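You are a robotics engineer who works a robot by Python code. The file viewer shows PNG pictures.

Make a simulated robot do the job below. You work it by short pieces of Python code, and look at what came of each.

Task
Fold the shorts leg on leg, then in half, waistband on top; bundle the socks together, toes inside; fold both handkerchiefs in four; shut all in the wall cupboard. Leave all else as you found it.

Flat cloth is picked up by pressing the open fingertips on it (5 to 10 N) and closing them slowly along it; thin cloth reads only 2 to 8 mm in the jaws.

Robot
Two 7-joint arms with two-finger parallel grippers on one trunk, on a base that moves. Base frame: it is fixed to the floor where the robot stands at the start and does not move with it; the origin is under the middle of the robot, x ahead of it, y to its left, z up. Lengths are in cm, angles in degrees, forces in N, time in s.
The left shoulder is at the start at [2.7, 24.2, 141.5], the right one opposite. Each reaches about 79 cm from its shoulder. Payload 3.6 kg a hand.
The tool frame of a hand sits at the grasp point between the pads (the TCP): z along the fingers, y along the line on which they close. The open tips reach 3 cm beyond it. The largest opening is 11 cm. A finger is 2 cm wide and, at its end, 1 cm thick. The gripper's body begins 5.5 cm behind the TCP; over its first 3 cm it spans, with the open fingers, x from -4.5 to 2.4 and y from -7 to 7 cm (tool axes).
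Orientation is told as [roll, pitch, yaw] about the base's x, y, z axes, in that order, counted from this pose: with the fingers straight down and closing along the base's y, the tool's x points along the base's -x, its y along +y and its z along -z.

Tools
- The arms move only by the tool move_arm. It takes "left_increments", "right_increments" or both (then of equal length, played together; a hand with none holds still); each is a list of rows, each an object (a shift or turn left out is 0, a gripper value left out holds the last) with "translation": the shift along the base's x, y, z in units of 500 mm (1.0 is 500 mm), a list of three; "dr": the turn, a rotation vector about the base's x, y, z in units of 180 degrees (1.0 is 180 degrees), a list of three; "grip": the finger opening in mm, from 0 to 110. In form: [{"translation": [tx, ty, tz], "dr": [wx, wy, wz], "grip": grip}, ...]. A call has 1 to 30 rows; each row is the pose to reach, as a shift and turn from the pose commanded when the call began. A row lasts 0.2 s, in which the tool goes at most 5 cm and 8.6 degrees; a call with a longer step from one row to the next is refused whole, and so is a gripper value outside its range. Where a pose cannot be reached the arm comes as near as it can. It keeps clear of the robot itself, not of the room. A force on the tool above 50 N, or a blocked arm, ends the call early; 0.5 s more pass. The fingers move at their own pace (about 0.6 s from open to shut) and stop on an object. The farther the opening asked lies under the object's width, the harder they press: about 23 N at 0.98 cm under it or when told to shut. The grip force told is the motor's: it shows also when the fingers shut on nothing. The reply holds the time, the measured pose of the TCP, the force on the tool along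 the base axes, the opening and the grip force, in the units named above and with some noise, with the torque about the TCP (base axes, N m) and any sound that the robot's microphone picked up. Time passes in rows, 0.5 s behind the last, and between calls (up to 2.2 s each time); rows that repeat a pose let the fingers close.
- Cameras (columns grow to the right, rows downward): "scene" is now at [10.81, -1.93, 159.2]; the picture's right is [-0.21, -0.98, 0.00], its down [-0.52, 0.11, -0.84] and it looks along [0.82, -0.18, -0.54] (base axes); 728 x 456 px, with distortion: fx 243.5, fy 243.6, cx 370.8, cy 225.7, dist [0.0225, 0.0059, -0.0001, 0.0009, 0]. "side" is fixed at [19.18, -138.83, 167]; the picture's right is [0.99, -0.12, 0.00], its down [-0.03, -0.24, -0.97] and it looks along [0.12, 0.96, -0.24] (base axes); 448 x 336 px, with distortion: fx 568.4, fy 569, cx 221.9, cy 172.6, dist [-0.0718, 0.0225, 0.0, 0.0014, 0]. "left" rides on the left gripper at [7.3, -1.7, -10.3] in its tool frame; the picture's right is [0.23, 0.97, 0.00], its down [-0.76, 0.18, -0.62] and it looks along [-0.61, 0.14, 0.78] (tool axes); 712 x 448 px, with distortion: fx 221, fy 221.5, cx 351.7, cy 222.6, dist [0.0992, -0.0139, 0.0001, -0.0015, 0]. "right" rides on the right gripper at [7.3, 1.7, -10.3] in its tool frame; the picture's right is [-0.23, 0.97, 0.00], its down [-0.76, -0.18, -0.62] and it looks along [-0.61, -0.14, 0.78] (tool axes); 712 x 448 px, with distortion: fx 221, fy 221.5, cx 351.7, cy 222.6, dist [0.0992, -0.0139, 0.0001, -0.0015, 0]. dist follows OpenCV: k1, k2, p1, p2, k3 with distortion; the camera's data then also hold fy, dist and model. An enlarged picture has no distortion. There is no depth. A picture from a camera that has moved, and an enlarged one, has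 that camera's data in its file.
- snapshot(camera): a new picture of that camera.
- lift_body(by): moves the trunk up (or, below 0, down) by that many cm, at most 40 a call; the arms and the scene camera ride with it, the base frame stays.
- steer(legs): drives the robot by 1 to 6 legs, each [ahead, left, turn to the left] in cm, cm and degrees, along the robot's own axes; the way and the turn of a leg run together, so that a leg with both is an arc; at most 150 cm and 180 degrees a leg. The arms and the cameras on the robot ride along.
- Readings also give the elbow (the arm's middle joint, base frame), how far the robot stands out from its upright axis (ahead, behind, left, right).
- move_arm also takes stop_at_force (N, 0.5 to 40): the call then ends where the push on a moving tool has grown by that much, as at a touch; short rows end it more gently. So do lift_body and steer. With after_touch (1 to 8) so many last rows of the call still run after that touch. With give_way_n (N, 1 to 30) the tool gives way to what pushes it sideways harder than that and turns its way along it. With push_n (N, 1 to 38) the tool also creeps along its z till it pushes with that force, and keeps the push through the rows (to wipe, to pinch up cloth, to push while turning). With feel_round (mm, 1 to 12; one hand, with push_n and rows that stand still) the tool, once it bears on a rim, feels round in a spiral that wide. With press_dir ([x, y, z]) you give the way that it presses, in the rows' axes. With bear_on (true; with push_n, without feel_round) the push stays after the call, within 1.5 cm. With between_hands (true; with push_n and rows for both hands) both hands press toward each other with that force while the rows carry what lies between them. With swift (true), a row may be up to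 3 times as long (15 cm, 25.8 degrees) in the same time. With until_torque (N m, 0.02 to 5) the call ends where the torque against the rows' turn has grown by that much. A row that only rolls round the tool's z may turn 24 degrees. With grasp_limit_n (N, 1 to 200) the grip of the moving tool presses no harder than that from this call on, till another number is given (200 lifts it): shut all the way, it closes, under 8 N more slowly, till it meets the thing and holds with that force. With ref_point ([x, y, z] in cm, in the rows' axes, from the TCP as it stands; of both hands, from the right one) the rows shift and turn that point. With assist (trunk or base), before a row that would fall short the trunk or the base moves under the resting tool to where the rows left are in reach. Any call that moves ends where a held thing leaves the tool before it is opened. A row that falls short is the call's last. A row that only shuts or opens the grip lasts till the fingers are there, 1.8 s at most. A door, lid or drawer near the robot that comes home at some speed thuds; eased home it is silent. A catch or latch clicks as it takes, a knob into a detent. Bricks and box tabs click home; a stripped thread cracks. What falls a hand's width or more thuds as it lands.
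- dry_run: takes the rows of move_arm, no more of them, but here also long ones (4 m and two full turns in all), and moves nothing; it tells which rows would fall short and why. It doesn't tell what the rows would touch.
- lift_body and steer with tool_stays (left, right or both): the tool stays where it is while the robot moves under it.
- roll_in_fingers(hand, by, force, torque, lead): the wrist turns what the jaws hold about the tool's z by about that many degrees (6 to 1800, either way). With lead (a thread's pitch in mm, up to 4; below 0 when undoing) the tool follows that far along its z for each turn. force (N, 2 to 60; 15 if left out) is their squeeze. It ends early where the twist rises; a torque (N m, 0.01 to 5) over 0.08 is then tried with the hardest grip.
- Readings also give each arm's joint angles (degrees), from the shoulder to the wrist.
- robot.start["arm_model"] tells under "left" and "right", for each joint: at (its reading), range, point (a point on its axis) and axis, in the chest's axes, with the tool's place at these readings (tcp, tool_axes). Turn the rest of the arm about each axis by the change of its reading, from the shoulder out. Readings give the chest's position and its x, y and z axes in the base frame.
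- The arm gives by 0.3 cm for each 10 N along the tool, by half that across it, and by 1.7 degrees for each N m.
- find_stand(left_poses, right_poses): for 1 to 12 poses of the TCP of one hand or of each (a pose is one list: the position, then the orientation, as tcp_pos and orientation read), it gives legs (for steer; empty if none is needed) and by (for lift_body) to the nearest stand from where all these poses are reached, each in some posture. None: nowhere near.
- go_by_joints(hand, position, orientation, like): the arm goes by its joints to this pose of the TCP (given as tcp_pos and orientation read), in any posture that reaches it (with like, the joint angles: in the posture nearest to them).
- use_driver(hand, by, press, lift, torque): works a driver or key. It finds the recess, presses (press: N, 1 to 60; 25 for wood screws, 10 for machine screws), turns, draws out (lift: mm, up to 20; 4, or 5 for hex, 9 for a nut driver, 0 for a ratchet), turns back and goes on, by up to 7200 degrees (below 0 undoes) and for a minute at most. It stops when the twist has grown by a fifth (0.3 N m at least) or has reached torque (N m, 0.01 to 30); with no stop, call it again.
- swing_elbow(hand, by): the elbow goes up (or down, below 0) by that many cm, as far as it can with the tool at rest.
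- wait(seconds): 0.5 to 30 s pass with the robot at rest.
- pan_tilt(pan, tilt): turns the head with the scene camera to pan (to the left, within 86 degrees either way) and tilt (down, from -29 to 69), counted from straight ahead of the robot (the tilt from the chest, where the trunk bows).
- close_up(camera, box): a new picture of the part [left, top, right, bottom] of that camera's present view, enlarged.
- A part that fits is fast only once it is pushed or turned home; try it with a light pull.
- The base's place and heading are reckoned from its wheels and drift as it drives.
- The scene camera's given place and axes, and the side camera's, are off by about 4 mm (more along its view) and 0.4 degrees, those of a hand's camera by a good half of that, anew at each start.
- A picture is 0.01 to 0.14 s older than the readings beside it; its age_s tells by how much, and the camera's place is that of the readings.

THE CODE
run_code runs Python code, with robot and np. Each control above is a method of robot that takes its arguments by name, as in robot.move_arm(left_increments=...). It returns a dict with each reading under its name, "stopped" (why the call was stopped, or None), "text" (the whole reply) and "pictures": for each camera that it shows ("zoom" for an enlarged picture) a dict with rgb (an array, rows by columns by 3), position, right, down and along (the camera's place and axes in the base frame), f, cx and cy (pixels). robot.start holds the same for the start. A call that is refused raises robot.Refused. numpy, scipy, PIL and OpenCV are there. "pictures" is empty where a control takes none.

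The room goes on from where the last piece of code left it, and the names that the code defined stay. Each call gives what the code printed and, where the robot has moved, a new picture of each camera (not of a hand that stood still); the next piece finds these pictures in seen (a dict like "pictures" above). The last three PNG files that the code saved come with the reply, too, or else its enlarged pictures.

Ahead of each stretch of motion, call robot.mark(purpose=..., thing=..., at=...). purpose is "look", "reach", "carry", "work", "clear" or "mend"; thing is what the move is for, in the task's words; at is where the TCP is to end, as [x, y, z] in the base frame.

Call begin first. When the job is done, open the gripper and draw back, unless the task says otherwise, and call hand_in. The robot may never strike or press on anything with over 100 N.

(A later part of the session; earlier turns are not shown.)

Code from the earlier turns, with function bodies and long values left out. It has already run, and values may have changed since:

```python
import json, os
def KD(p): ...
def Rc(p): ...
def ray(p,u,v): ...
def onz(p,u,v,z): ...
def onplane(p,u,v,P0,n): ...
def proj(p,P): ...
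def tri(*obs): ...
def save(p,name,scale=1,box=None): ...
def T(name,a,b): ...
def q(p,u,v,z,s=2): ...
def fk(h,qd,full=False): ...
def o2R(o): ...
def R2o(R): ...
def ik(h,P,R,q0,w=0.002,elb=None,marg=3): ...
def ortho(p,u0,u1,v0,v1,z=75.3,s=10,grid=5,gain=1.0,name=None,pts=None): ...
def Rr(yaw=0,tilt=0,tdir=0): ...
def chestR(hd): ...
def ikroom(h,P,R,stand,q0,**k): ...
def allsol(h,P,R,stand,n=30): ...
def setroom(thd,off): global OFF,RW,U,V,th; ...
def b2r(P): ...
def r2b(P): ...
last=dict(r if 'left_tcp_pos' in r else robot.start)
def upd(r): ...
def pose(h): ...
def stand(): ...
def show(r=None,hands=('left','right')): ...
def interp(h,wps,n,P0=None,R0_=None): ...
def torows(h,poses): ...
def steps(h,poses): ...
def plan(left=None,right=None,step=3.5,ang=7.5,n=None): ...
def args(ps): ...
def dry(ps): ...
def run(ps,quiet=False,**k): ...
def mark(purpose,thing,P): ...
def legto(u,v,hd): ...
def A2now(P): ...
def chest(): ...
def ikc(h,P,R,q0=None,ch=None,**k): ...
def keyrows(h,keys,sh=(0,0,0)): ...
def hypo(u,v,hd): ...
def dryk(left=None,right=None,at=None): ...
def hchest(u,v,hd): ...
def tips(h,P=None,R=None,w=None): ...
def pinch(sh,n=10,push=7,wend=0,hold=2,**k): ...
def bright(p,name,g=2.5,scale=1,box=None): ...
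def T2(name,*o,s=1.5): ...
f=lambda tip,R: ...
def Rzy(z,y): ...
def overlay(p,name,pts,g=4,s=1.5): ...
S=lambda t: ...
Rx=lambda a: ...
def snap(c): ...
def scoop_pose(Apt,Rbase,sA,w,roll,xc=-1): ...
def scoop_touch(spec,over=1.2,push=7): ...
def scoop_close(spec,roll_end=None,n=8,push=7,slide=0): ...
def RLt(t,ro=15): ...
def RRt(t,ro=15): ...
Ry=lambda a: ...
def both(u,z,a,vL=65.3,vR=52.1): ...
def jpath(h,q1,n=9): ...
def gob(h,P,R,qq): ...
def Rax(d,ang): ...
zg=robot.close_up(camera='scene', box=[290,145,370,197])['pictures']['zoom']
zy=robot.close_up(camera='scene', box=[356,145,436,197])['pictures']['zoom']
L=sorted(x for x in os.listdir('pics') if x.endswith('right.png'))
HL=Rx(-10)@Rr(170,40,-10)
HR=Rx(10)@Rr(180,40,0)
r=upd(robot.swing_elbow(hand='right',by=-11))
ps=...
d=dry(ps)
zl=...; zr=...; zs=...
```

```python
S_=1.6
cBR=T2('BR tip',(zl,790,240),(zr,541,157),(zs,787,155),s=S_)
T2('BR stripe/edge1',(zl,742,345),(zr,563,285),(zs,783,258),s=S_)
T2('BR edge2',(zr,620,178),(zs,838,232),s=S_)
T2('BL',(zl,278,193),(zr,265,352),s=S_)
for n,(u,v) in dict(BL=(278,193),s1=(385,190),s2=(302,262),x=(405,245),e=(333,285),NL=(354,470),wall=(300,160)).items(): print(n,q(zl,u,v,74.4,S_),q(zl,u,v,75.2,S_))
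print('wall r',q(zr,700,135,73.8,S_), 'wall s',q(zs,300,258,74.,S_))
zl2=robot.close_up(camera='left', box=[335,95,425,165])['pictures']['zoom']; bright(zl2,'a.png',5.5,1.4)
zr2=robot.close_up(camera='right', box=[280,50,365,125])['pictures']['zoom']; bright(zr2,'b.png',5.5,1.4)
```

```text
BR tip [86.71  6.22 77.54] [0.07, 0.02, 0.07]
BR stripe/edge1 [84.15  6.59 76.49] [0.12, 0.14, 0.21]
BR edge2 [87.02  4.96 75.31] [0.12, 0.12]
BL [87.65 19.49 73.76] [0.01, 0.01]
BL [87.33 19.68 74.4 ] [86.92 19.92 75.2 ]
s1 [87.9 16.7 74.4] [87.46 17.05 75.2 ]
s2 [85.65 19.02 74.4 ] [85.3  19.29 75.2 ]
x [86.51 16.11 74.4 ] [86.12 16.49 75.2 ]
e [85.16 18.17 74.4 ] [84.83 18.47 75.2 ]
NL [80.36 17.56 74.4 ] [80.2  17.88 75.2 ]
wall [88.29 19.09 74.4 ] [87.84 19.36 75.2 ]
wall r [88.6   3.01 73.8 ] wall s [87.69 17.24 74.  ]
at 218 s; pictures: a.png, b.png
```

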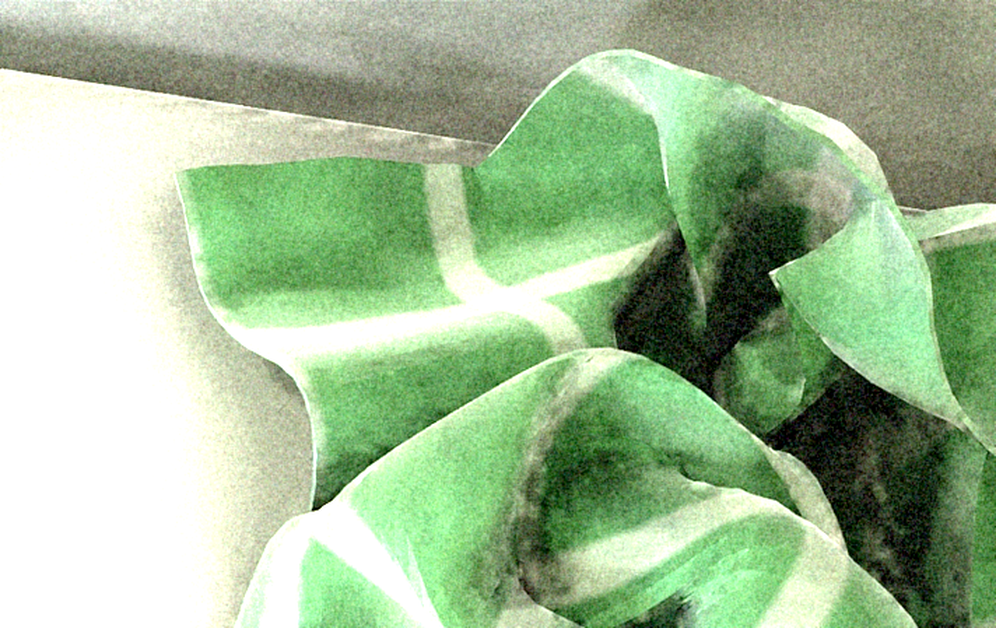

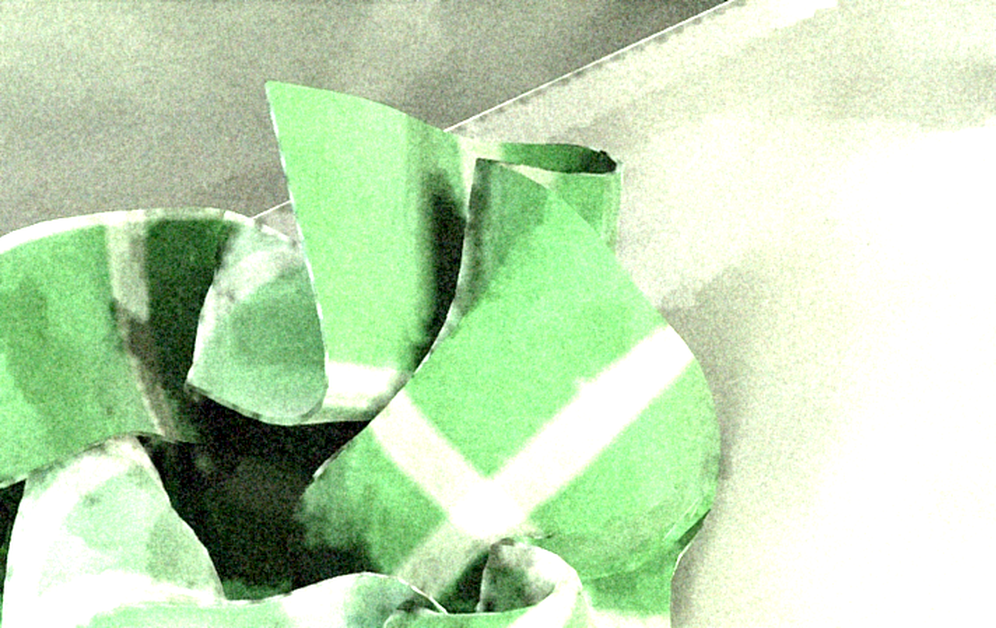

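```python
show()
S0=snap('scene'); L0=snap('left'); R0p=snap('right'); D0=snap('side')
bright(S0,'a.png',1.6,2); bright(L0,'b.png',2.5,2); bright(R0p,'c.png',2.5,2)
```

```text
left P [77.03 21.98 83.55] z [ 0.64 -0.24 -0.73] y [-0.17 -0.97  0.17] w 4.23 gf 0.0 F [ 0.61  0.46 -0.5 ] 
   q [92.8, 23.5, -79.1, 74.7, 69.6, -64.0, -111.6] elb [44.17 46.7  97.6 ]
right P [71.96  1.55 83.53] z [ 0.64  0.13 -0.75] y [ 0.01 -0.99 -0.17] w 4.09 gf 0.0 F [0.   0.41 0.1 ] 
   q [85.0, 28.3, -70.5, 91.2, 64.1, -83.5, -91.4] elb [ 42.29 -23.82  94.61]
stand [  2.47  12.48   0.   105.04] t 217.6
at 218 s; pictures: a.png, b.png, c.png
```

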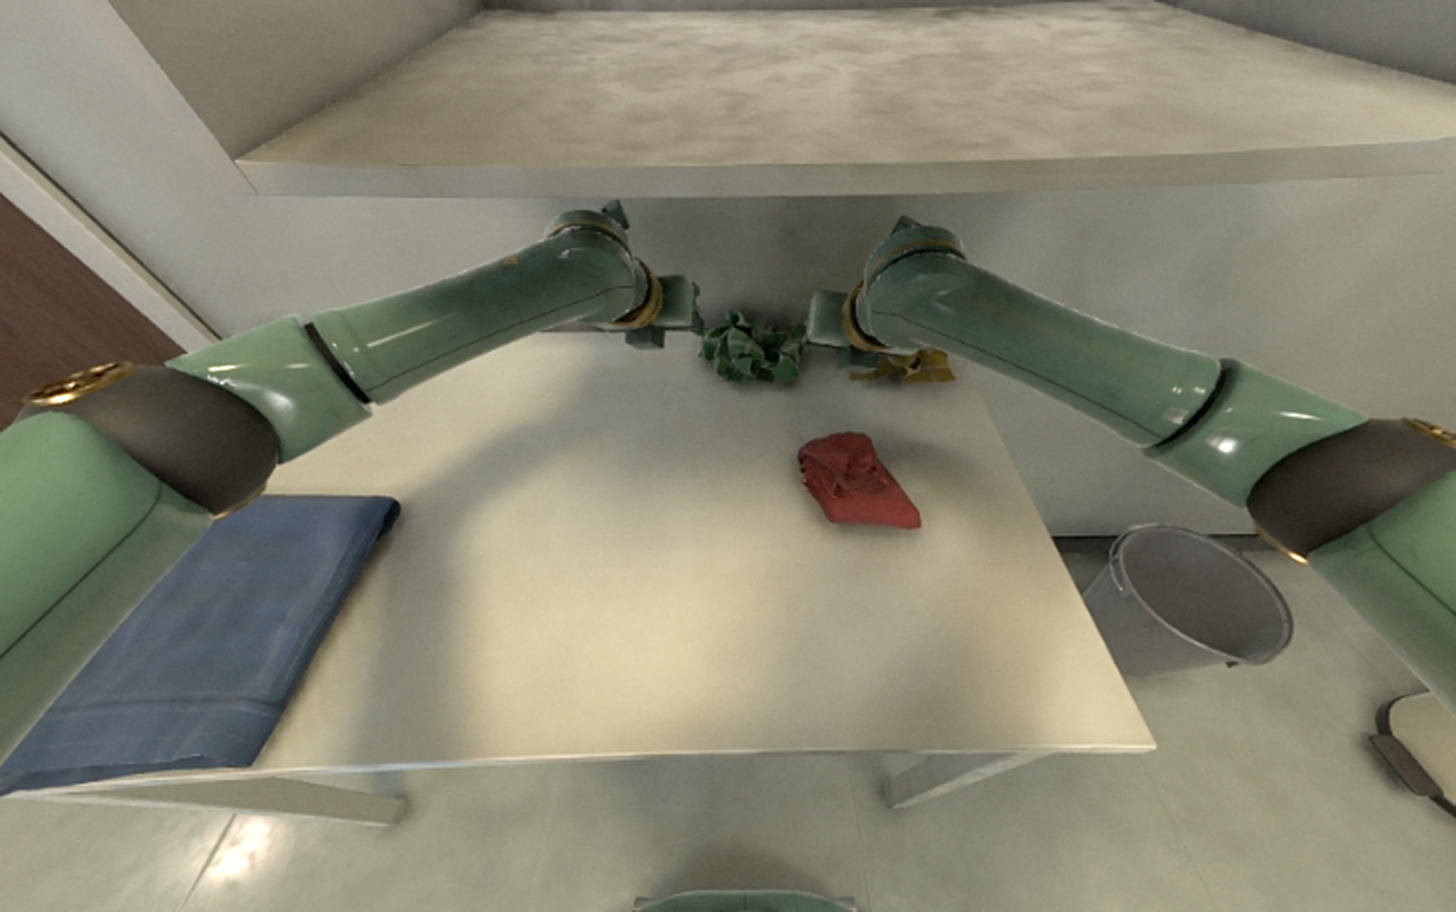

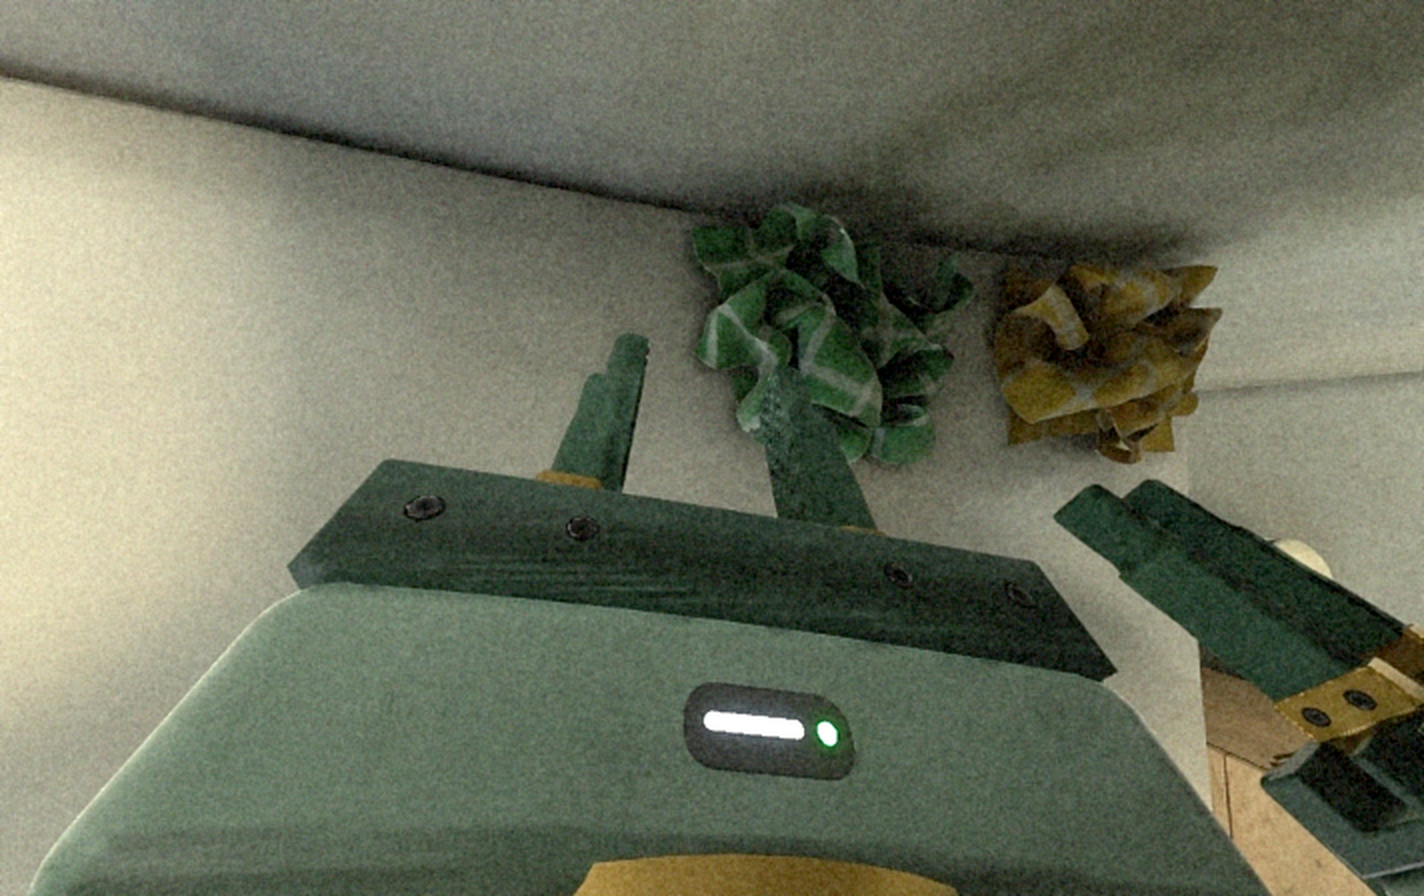

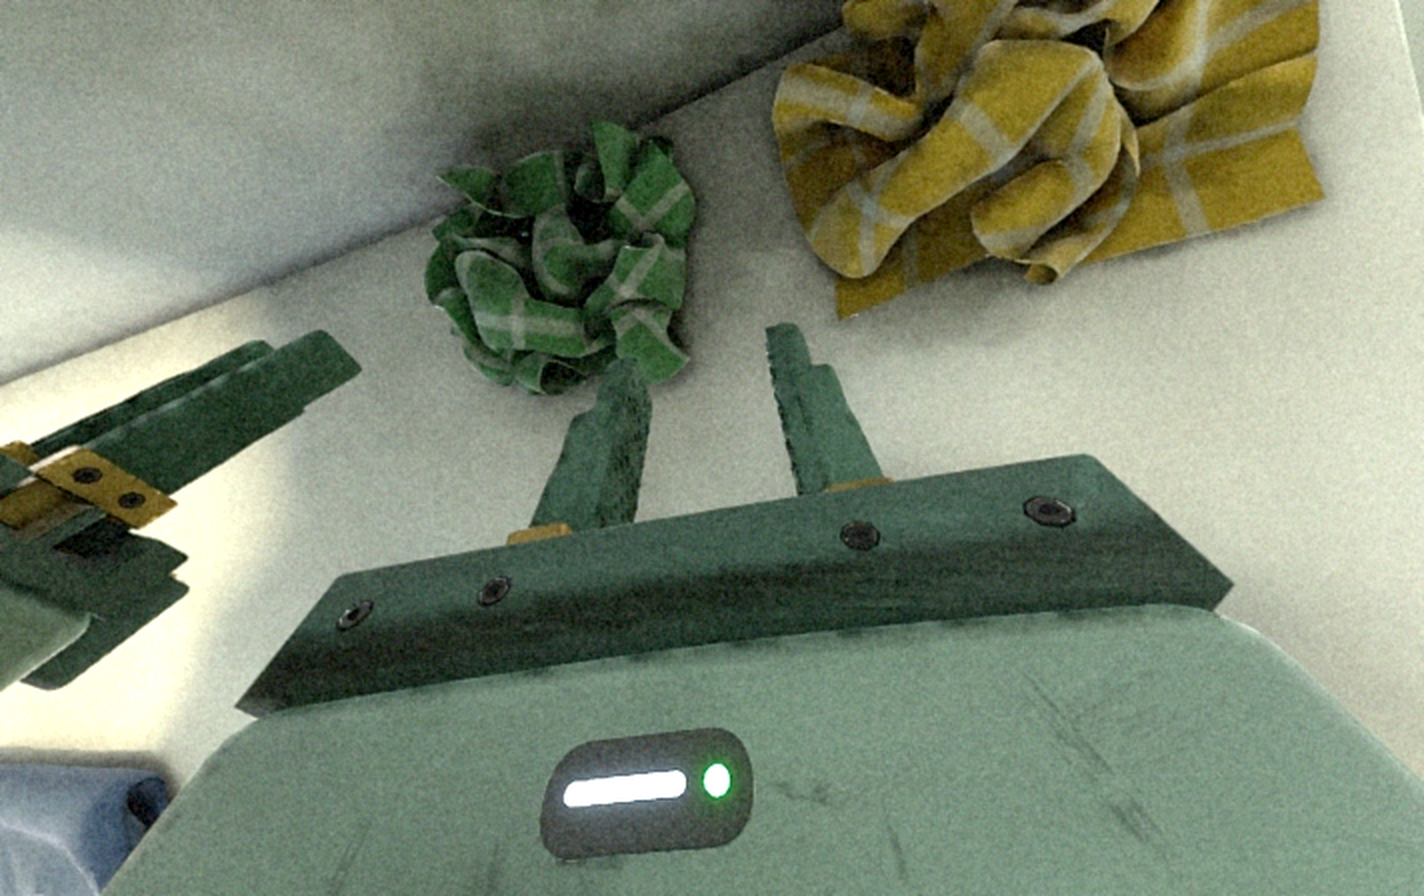

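```python
def avgzoom(cam,box,n=6):
    ps_=[robot.close_up(camera=cam,box=box)['pictures']['zoom'] for _ in range(n)]
    p=dict(ps_[0]); p['rgb']=np.mean([np.asarray(x['rgb']).astype(float) for x in ps_],0); return p
ZL=avgzoom('left',[325,85,505,245]); ZR=avgzoom('right',[195,45,375,205])
print(np.asarray(ZL['rgb']).shape)
bright(ZL,'a.png',3.2,1.5); bright(ZR,'b.png',3.2,1.5)
```

```text
(449, 712, 3)
at 218 s; pictures: a.png, b.png
```

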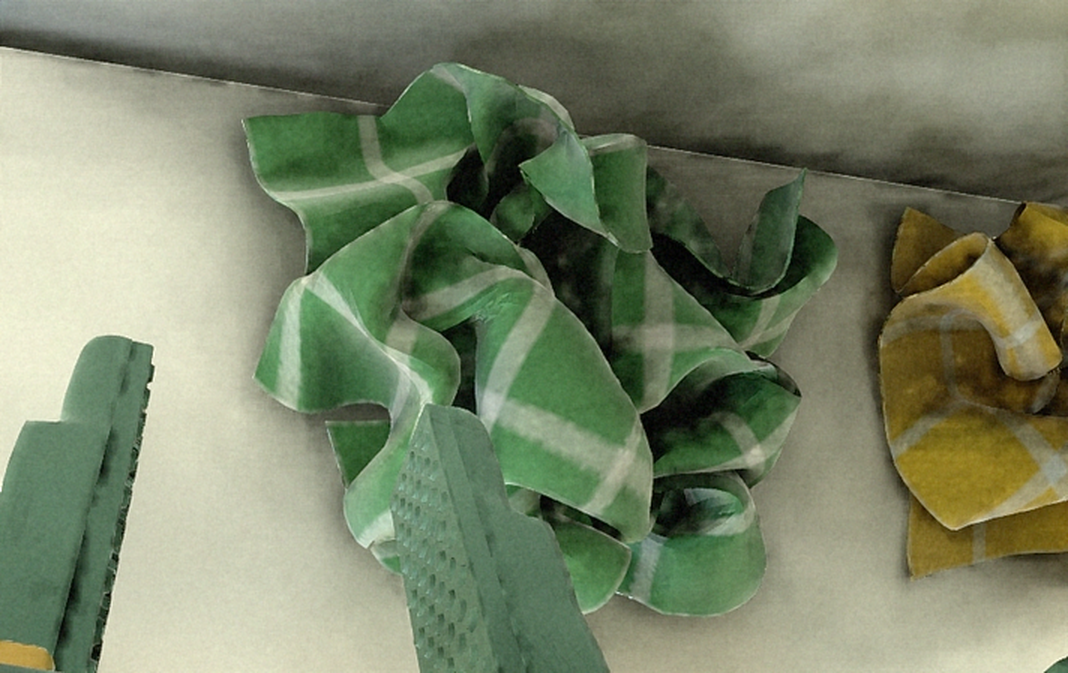

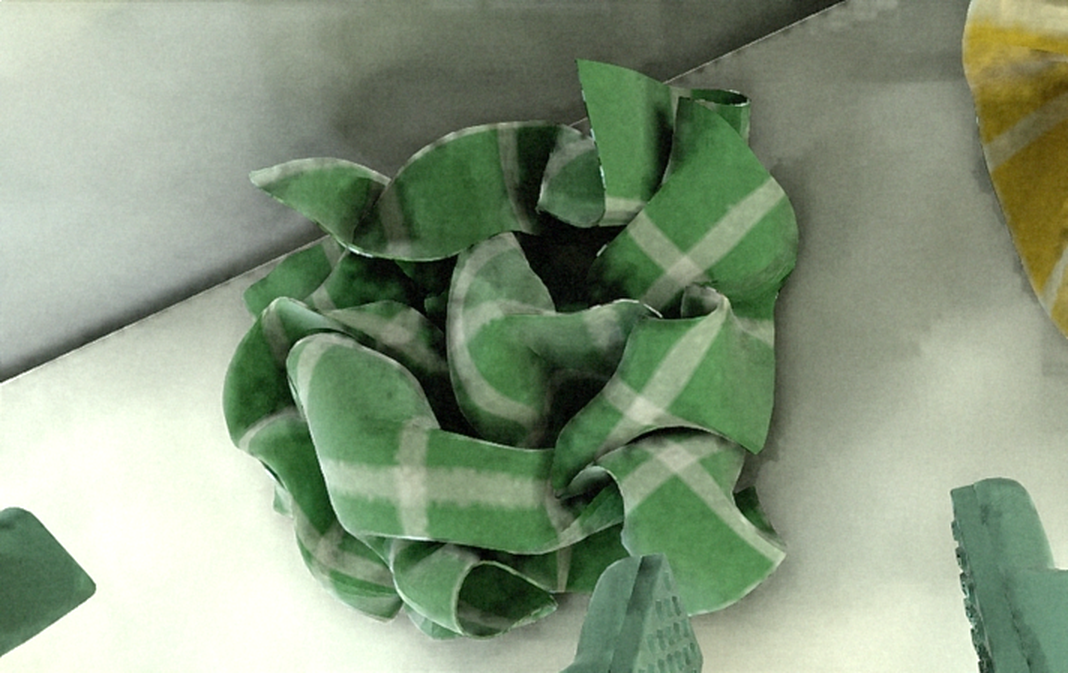

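```python
def epi(pa,ua,va,pb,name,zs=np.arange(74,80.1,1),s=1.5,g=3.2,im=None):
    pts=[q(pa,ua,va,z_,s) for z_ in zs]; return pts
T2('BL tip',(ZL,243,119),(ZR,243,297))
T2('BL tip b',(ZL,243,119),(ZR,250,315))
T2('fold junction',(ZL,310,280),(ZR,275,300))
T2('fold corner',(ZL,255,378),(ZR,238,447))
T2('fold top',(ZL,430,203),(ZR,385,302))
T2('fin tip',(ZL,806,168),(ZR,577,60))
T2('back hump',(ZL,445,65),(ZR,335,240))
T2('standing flap',(ZL,520,165),(ZR,250,178))
pts=[]
for (a,b) in [(310,280),(350,240),(430,203),(255,378)]:
    pts+= [q(ZL,a,b,z_,1.5) for z_ in (75,76,77,78)]
for i,p_ in enumerate(pts): print(i,p_)
overlay(ZR,'a.png',pts,3.2,1.5)
```

```text
BL tip [87.6  19.5  73.76] [0.02, 0.02]
BL tip b [87.39 19.54 73.65] [0.26, 0.26]
fold junction [85.   17.5  74.54] [1.32, 1.32]
fold corner [81.93 19.26 74.89] [0.79, 0.79]
fold top [85.98 14.65 73.95] [0.18, 0.18]
fin tip [86.72  6.2  77.59] [0.05, 0.05]
back hump [88.03 15.18 75.19] [0.85, 0.85]
standing flap [86.06 14.29 78.1 ] [0.61, 0.61]
0 [83.5  18.23 75.  ]
1 [83.15 18.6  76.  ]
2 [82.8  18.98 77.  ]
3 [82.45 19.36 78.  ]
4 [84.55 17.22 75.  ]
5 [84.15 17.65 76.  ]
6 [83.75 18.08 77.  ]
7 [83.35 18.51 78.  ]
8 [85.7  15.13 75.  ]
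9 [85.25 15.66 76.  ]
10 [84.8  16.19 77.  ]
11 [84.34 16.71 78.  ]
12 [81.12 19.55 75.  ]
13 [80.89 19.86 76.  ]
14 [80.65 20.18 77.  ]
15 [80.42 20.49 78.  ]
at 218 s; pictures: a.png
```

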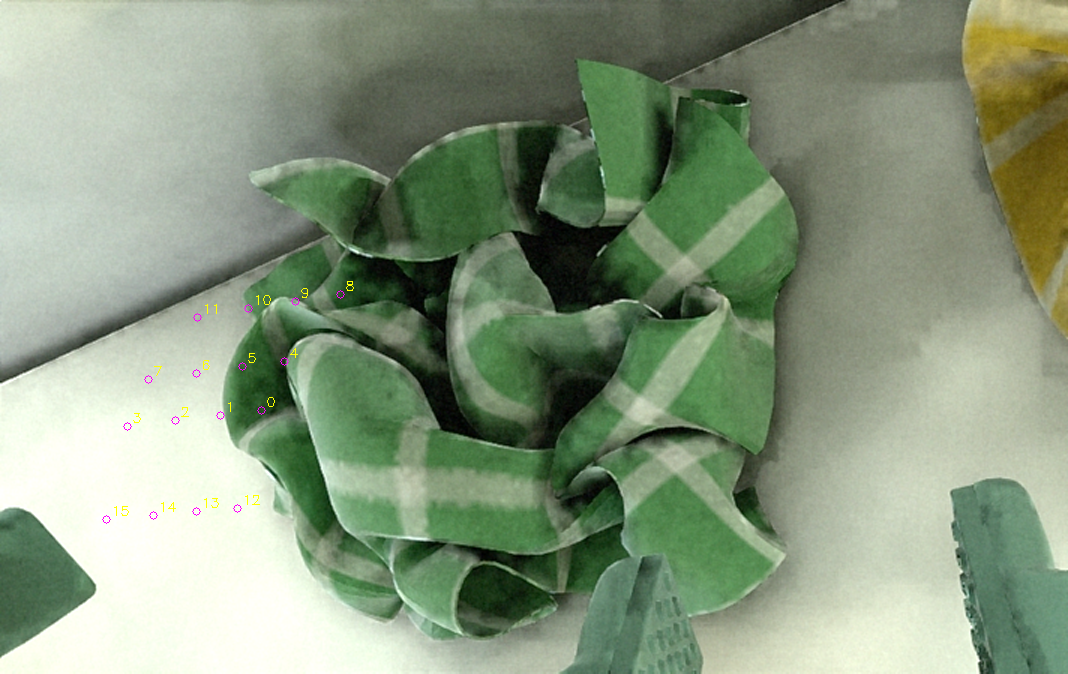

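```python
ZL2=avgzoom('left',[440,110,500,170]); ZR2=avgzoom('right',[285,50,365,130])
bright(ZL2,'a.png',4.5,1.5); bright(ZR2,'b.png',3.5,1.5)
pts=[]
for (a,b) in [(680,100),(748,98),(710,92),(790,205),(640,215),(668,85)]:
    pts+= [q(ZR,a,b,z_,1.5) for z_ in (75,76,77,78)]
for i,p_ in enumerate(pts): print(i,p_)
overlay(ZL2,'c.png',pts,4.5,1.5)
```

```text
0 [86.98  5.02 75.  ]
1 [86.2   4.67 76.  ]
2 [85.42  4.32 77.  ]
3 [84.65  3.98 78.  ]
4 [86.4   3.43 75.  ]
5 [85.65  3.16 76.  ]
6 [84.9   2.89 77.  ]
7 [84.15  2.62 78.  ]
8 [86.88  4.28 75.  ]
9 [86.1   3.97 76.  ]
10 [85.33  3.66 77.  ]
11 [84.56  3.34 78.  ]
12 [83.73  2.9  75.  ]
13 [83.11  2.66 76.  ]
14 [82.49  2.41 77.  ]
15 [81.87  2.17 78.  ]
16 [84.76  6.47 75.  ]
17 [84.09  6.05 76.  ]
18 [83.42  5.63 77.  ]
19 [82.75  5.21 78.  ]
20 [87.43  5.25 75.  ]
21 [86.63  4.89 76.  ]
22 [85.83  4.53 77.  ]
23 [85.03  4.17 78.  ]
at 218 s; pictures: a.png, b.png, c.png
```

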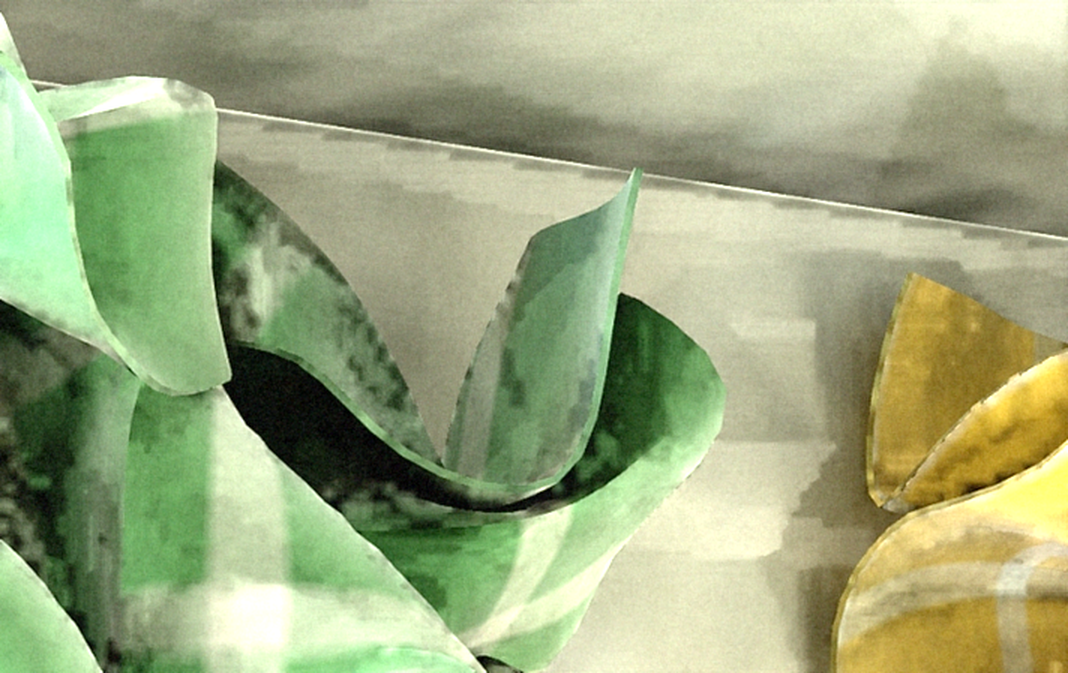

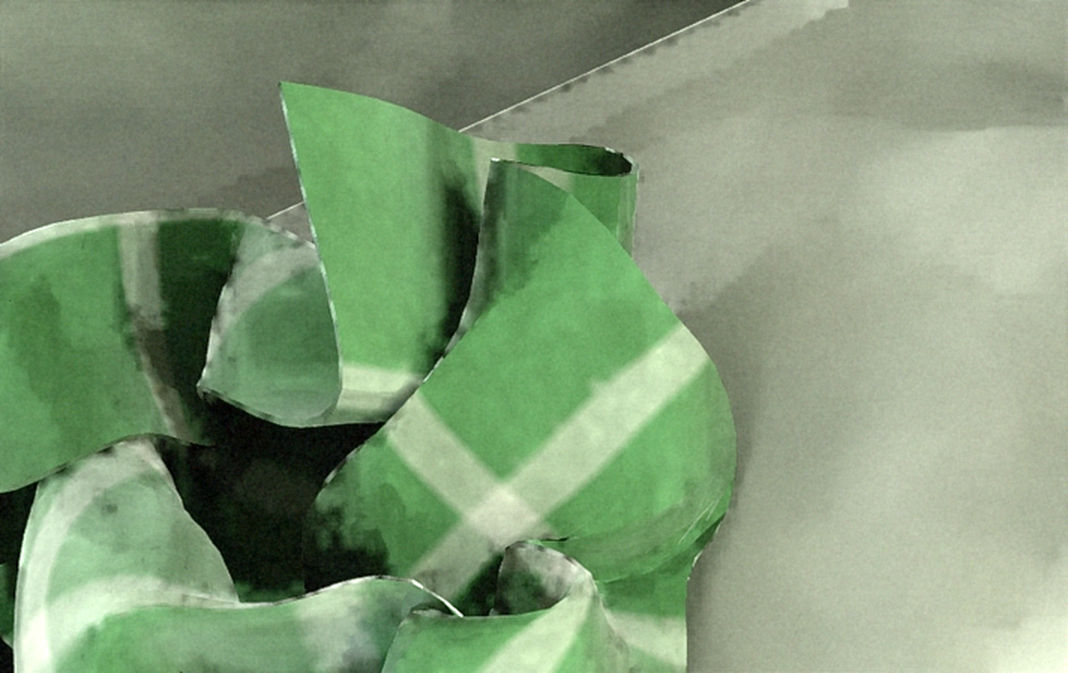

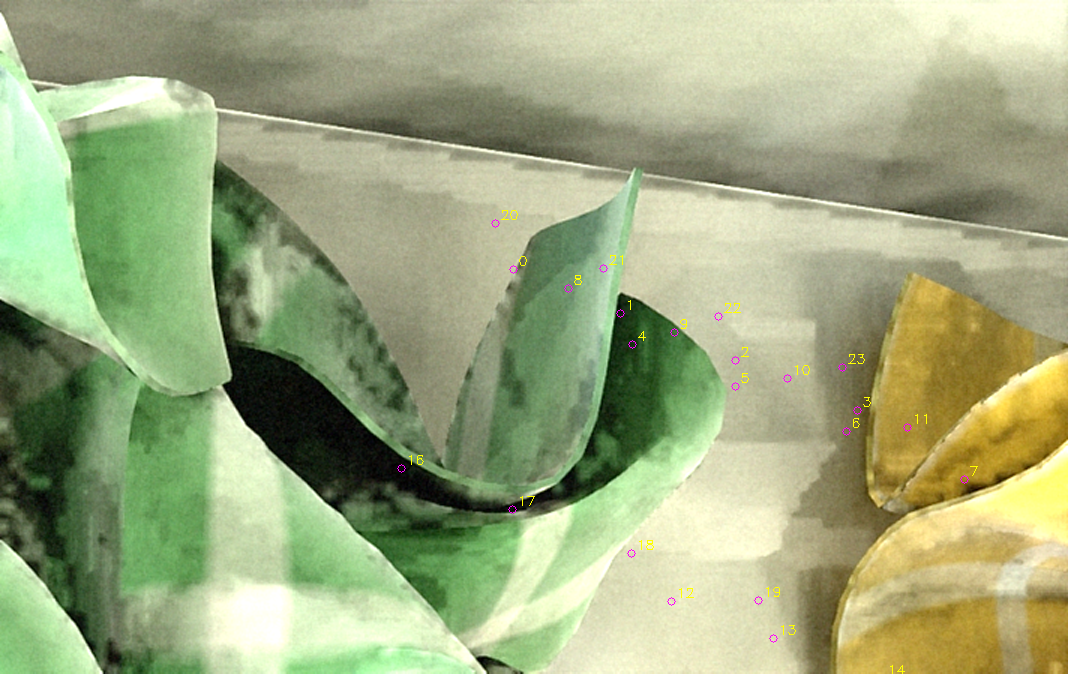

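```python
RbL=Rr(180,40,0)
specL={'left':((86.3,17.6,74.3),RbL,+1,3.2,8,-1)}
PL,RL=scoop_pose(*specL['left'])
RR_=Rx(6)@Rr(180,40,0)
PR=np.array([86.0,6.3,75.8])-RR_@np.array([-1,0,3.])
print(PL,RL[:,2],RL[:,1]); print(PR,RR_[:,2],RR_[:,1])
print(np.array(tips('left',PL,RL,3.2))); print(np.array(tips('right',PR,RR_,2.6)))
for su in (4,6,8,10):
    ch=hchest(su,12.5,0)
    for h,P,R in (('left',PL,RL),('right',PR,RR_)):
        qq,e,pts=ikc(h,P,R,None,ch); print(su,h,np.round(qq),np.round(e,2),'elb',pts[3],'wr',pts[5],'d',np.linalg.norm(pts[5]-pts[1]))
    dryk([(PL-RL[:,2]*3,RL),(PL,RL)],[(PR-RR_[:,2]*3,RR_),(PR,RR_)],at=(su,12.5,0))
```

```text
[85.14 19.59 76.99] [ 0.64 -0.11 -0.76] [-0.   -0.99  0.14]
[84.84  5.99 78.72] [ 0.64  0.08 -0.76] [-0.   -0.99 -0.1 ]
[[86.3  17.6  74.3 ]
 [86.3  16.61 74.44]
 [87.83 17.78 75.57]
 [87.83 16.79 75.71]
 [86.3  20.77 73.85]
 [86.3  21.76 73.72]
 [87.83 20.95 75.13]
 [87.83 21.94 74.99]]
[[86.    5.01 75.66]
 [86.    4.01 75.56]
 [87.53  4.87 76.94]
 [87.53  3.88 76.84]
 [86.    7.59 75.94]
 [86.    8.59 76.04]
 [87.53  7.46 77.21]
 [87.53  8.45 77.32]]
4 left [  92.   -2.  -80.   27.   68.  -51. -125.] 0.0 elb [46.81 32.95 96.7 ] wr [72.92 21.63 91.39] d 59.699509103884964
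4 right [  91.   -0.  -73.   33.   61.  -58. -122.] 0.0 elb [46.91 -8.41 96.59] wr [72.62  4.47 93.19] d 59.18677763384982
(4, 12.5, 0) every row is in reach
6 left [  91.    6.  -82.   44.   64.  -57. -113.] 0.0 elb [48.86 37.07 95.92] wr [72.92 21.63 91.39] d 57.82360814928378
6 right [  89.    6.  -74.   47.   59.  -64. -112.] 0.0 elb [ 48.74 -11.74  95.42] wr [72.62  4.47 93.19] d 57.304989047612956
(6, 12.5, 0) every row is in reach
8 left [  90.   10.  -82.   55.   61.  -61. -105.] 0.0 elb [50.58 39.59 95.4 ] wr [72.92 21.63 91.39] d 55.9535583713628
8 right [  87.   10.  -74.   57.   58.  -69. -106.] 0.0 elb [ 50.37 -14.    94.61] wr [72.62  4.47 93.19] d 55.42970210581758
(8, 12.5, 0) every row is in reach
10 left [ 88.  14. -82.  64.  59. -65. -99.] 0.0 elb [52.19 41.52 94.93] wr [72.93 21.63 91.39] d 54.09234889091345
10 right [  86.   13.  -74.   66.   57.  -73. -100.] 0.0 elb [ 51.94 -15.77  93.96] wr [72.62  4.47 93.19] d 53.5630260866349
(10, 12.5, 0) every row is in reach
at 218 s; pictures: scene, side
```

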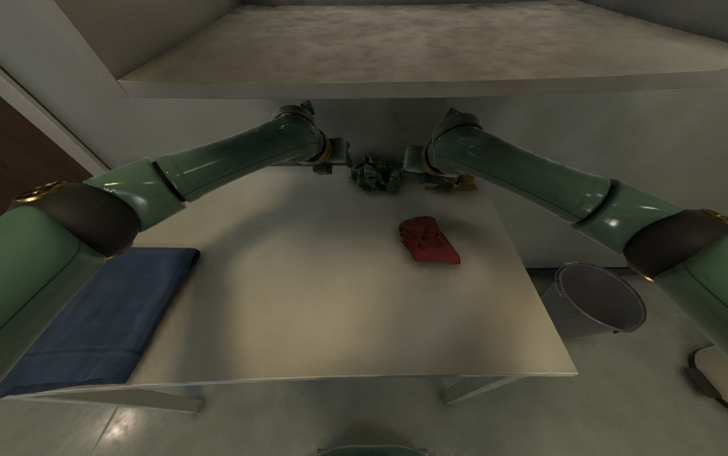

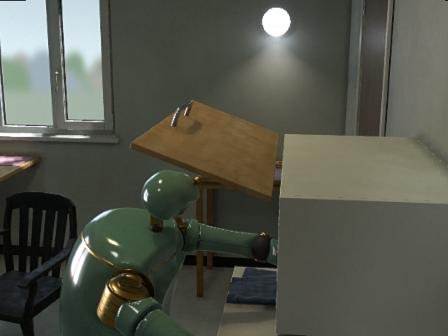

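```python
mark('reach','green handkerchief',PL)
r=upd(robot.steer(legs=[legto(6,12.5,0)])); show(r)
ps=plan(left=[(1,PL+[-1.2,0,2.6],RL,32)],right=[(1,PR+[-1.4,0,2.8],RR_,26)],step=3)
r=dry(ps)
if 'every row' in r['text']: run(ps)
ZL3=avgzoom('left',[280,120,460,240]); ZR3=avgzoom('right',[270,110,450,230])
overlay(ZL3,'a.png',tips('left',PL,RL,3.2),3.5,1.5); overlay(ZR3,'b.png',tips('right',PR,RR_,2.6),3.5,1.5)
```

```text
left P [80.68 21.98 83.48] z [ 0.63 -0.24 -0.73] y [-0.17 -0.97  0.17] w 4.23 gf 0.0 F [ 0.58  0.14 -0.2 ] 
   q [92.7, 23.5, -79.1, 74.7, 69.5, -64.0, -111.5] elb [47.76 46.72 97.6 ]
right P [75.7   1.61 83.45] z [ 0.64  0.13 -0.75] y [ 0.   -0.99 -0.17] w 4.09 gf 0.1 F [0.27 0.17 0.1 ] 
   q [85.1, 28.2, -70.5, 91.0, 64.1, -83.5, -91.5] elb [ 45.87 -23.78  94.61]
stand [  6.5   12.45   0.   105.03] t 218.8
DRY 4 every row is in reach
  > left joints allow a turn about the tool's z of: [70.0, -320.0]
  > right joints allow a turn about the tool's z of: [320.0, -70.0]
left P [83.84 19.59 79.61] z [ 0.65 -0.1  -0.76] y [ 0.   -0.99  0.14] w 3.25 gf 0.1 F [-0.14  0.17 -0.3 ] 
   q [91.8, 10.2, -80.8, 55.2, 63.7, -63.8, -105.7] elb [48.96 39.62 96.58]
right P [83.36  5.94 81.59] z [ 0.64  0.08 -0.76] y [-0.   -0.99 -0.11] w 2.59 gf 0.1 F [-0.24  0.56  0.1 ] 
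   q [89.3, 9.9, -71.8, 58.3, 60.5, -72.8, -106.3] elb [ 48.74 -14.02  95.78]
stand [  6.46  12.45   0.   105.05] t 220.0
at 220 s; pictures: scene, right, left, side, a.png, b.png
```

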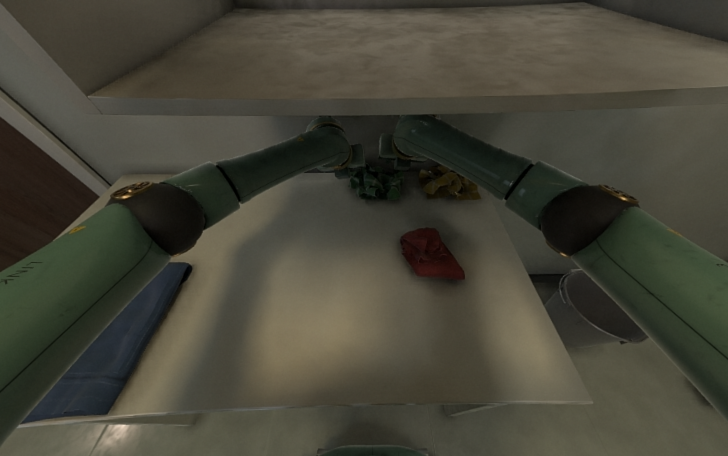

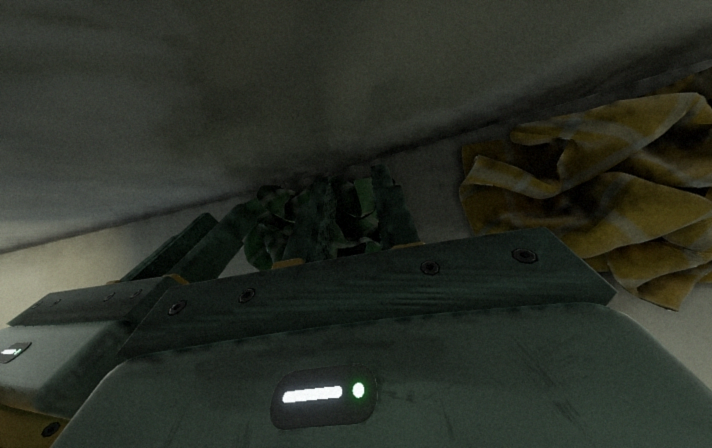

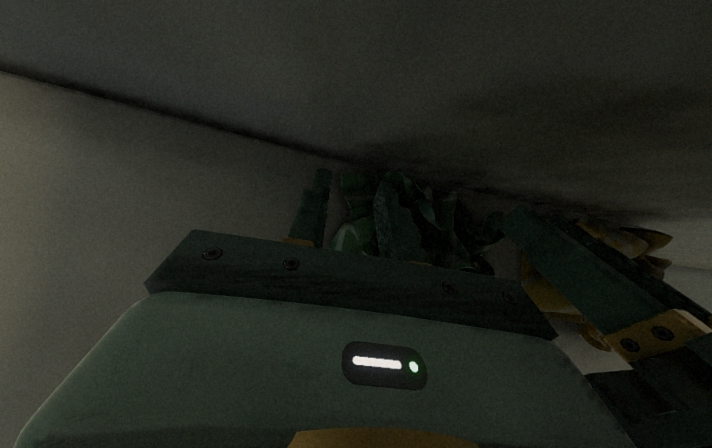

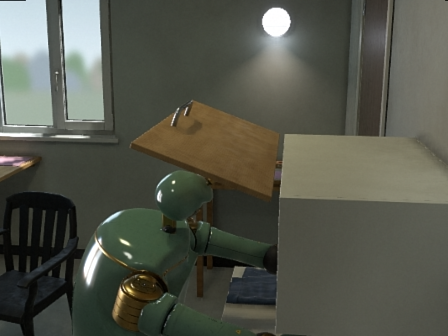

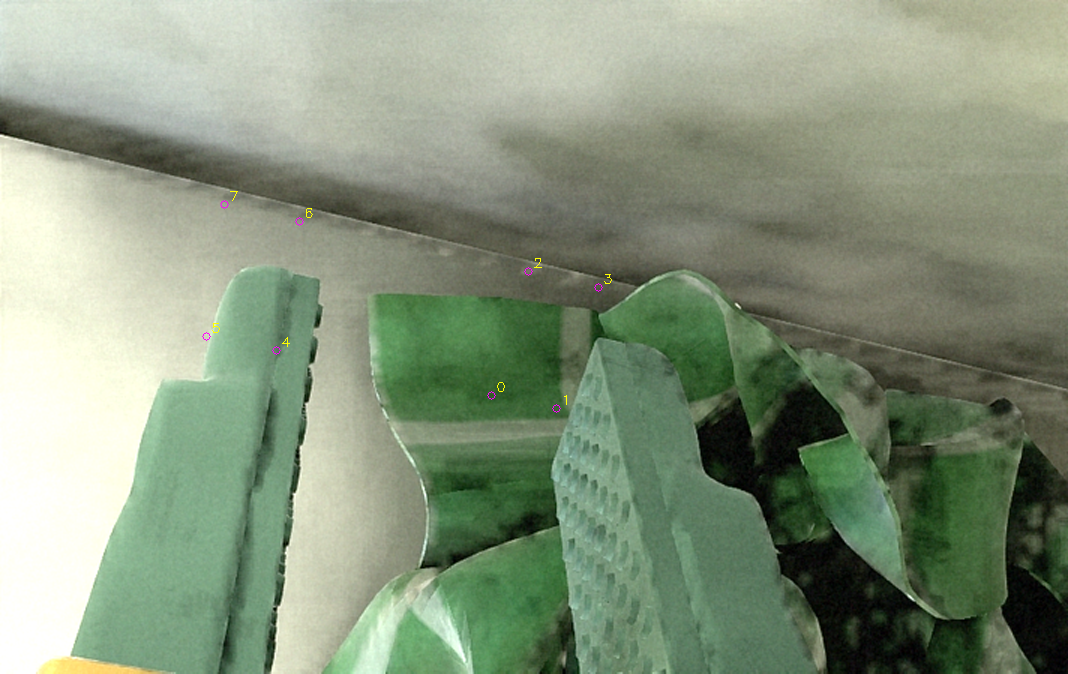

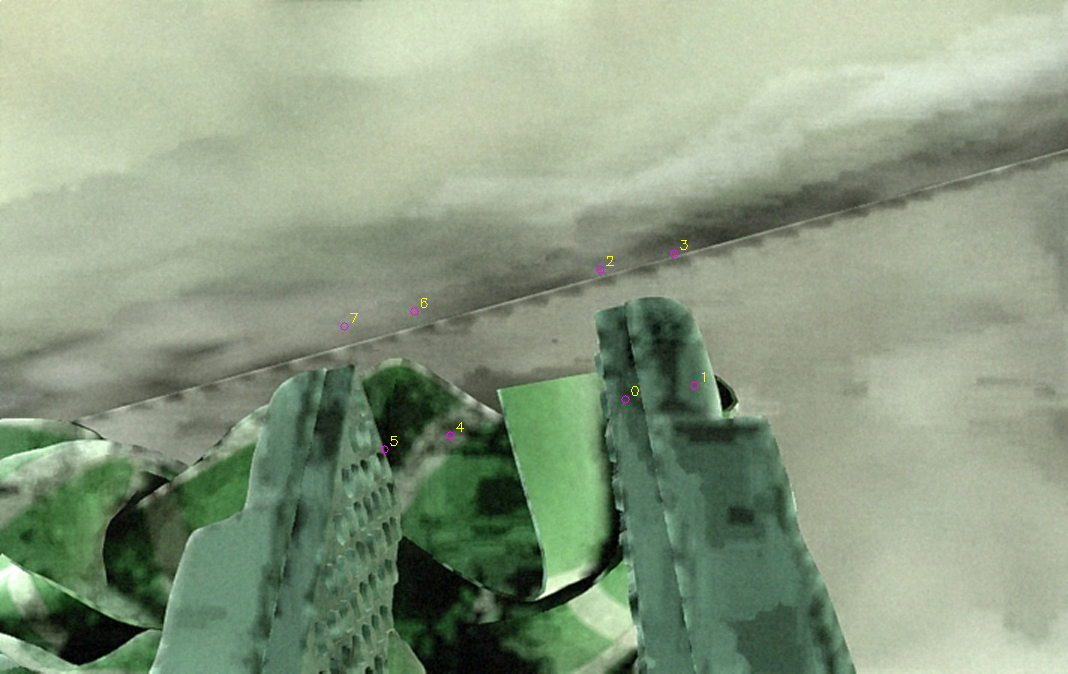

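```python
print('wall L',q(ZL3,0,135,74,1.5),q(ZL3,600,283,74,1.5)); print('wall R',q(ZR3,100,410,74,1.5),q(ZR3,1060,152,74,1.5))
T2('BL',(ZL,243,119),(ZL3,370,293)); print(q(ZL3,370,293,74.1,1.5),q(ZL3,595,310,74.1,1.5),q(ZL3,390,420,74.3,1.5))
T2('fin',(ZR,577,60),(ZR3,498,389)); 
print([q(ZR3,498,389,z_,1.5) for z_ in (77,77.6)], q(ZR3,545,590,76.5,1.5))
```

```text
wall L [88.26 24.93 74.  ] [88.43 16.1  74.  ]
wall R [88.22 14.24 74.  ] [88.43 -1.63 74.  ]
BL [87.32 19.67 74.36] [0.0, 0.0]
[87.38 19.61 74.1 ] [87.98 16.14 74.1 ] [85.61 19.04 74.3 ]
fin [86.04  6.09 78.22] [0.2, 0.2]
[array([86.26,  6.54, 77.  ]), array([86.12,  6.41, 77.6 ])] [83.46  6.49 76.5 ]
at 220 s; pictures: none, as the robot has not moved
```

```python
specL={'left':((86.25,17.25,74.4),RbL,+1,3.2,8,-1)}
PL,RL=scoop_pose(*specL['left'])
PR=np.array([85.6,6.4,75.7])-RR_@np.array([-1,0,3.])
mark('reach','green handkerchief',PL)
run(plan(left=[(1,PL+[0,0,.7],RL)],right=[(1,PR,RR_)],n=4),stop_at_force=6)
upd(robot.move_arm(**args(plan(left=[(1,PL+[0,0,-.3],RL)],n=2)),stop_at_force=3))
r=upd(robot.move_arm(left_increments=[{}]*3,push_n=6,press_dir=[0,0,-1])); show(r)
print(np.array(tips('left')))
ZL4=avgzoom('left',[280,120,460,240]); ZR4=avgzoom('right',[270,110,450,230])
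bright(ZL4,'a.png',3.5,1.5); bright(ZR4,'b.png',3.5,1.5)
```

```text
> left joints allow a turn about the tool's z of: [60.0, -320.0]
  > right joints allow a turn about the tool's z of: [320.0, -60.0]
left P [85.09 19.3  77.81] z [ 0.65 -0.1  -0.76] y [ 0.   -0.99  0.14] w 3.25 gf 0.0 F [ 0.17  0.14 -0.3 ] 
   q [90.8, 6.0, -80.8, 46.0, 63.3, -58.6, -111.2] elb [48.89 37.36 96.08]
right P [84.47  6.15 78.6 ] z [ 0.64  0.08 -0.76] y [-0.   -0.99 -0.11] w 2.59 gf 0.1 F [-0.12  0.49  0.3 ] 
   q [87.9, 6.5, -72.5, 49.8, 58.1, -65.8, -111.0] elb [ 48.64 -12.19  94.99]
stand [  6.46  12.45   0.   105.05] t 221.7
  > left joints allow a turn about the tool's z of: [60.0, -320.0]
left P [85.11 19.19 77.39] z [ 0.64 -0.11 -0.76] y [-0.01 -0.99  0.14] w 3.18 gf 0.1 F [ 1.45 -0.88  6.9 ] 
   q [90.4, 5.3, -80.5, 44.5, 63.5, -57.6, -113.1] elb [48.89 36.94 95.91]
right P [84.4   6.09 78.59] z [ 0.64  0.08 -0.76] y [-0.   -0.99 -0.11] w 2.59 gf 0.0 F [0.08 0.53 0.4 ] 
   q [87.8, 6.5, -72.6, 49.9, 58.0, -65.8, -110.9] elb [ 48.62 -12.2   95.01]
stand [  6.47  12.44   0.   105.07] t 223.6
[[86.26 17.21 74.69]
 [86.26 16.22 74.83]
 [87.8  17.37 75.97]
 [87.79 16.38 76.11]
 [86.29 20.36 74.26]
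 [86.3  21.35 74.12]
 [87.82 20.52 75.54]
 [87.83 21.51 75.4 ]]
at 224 s; pictures: scene, right, left, side, a.png, b.png
```

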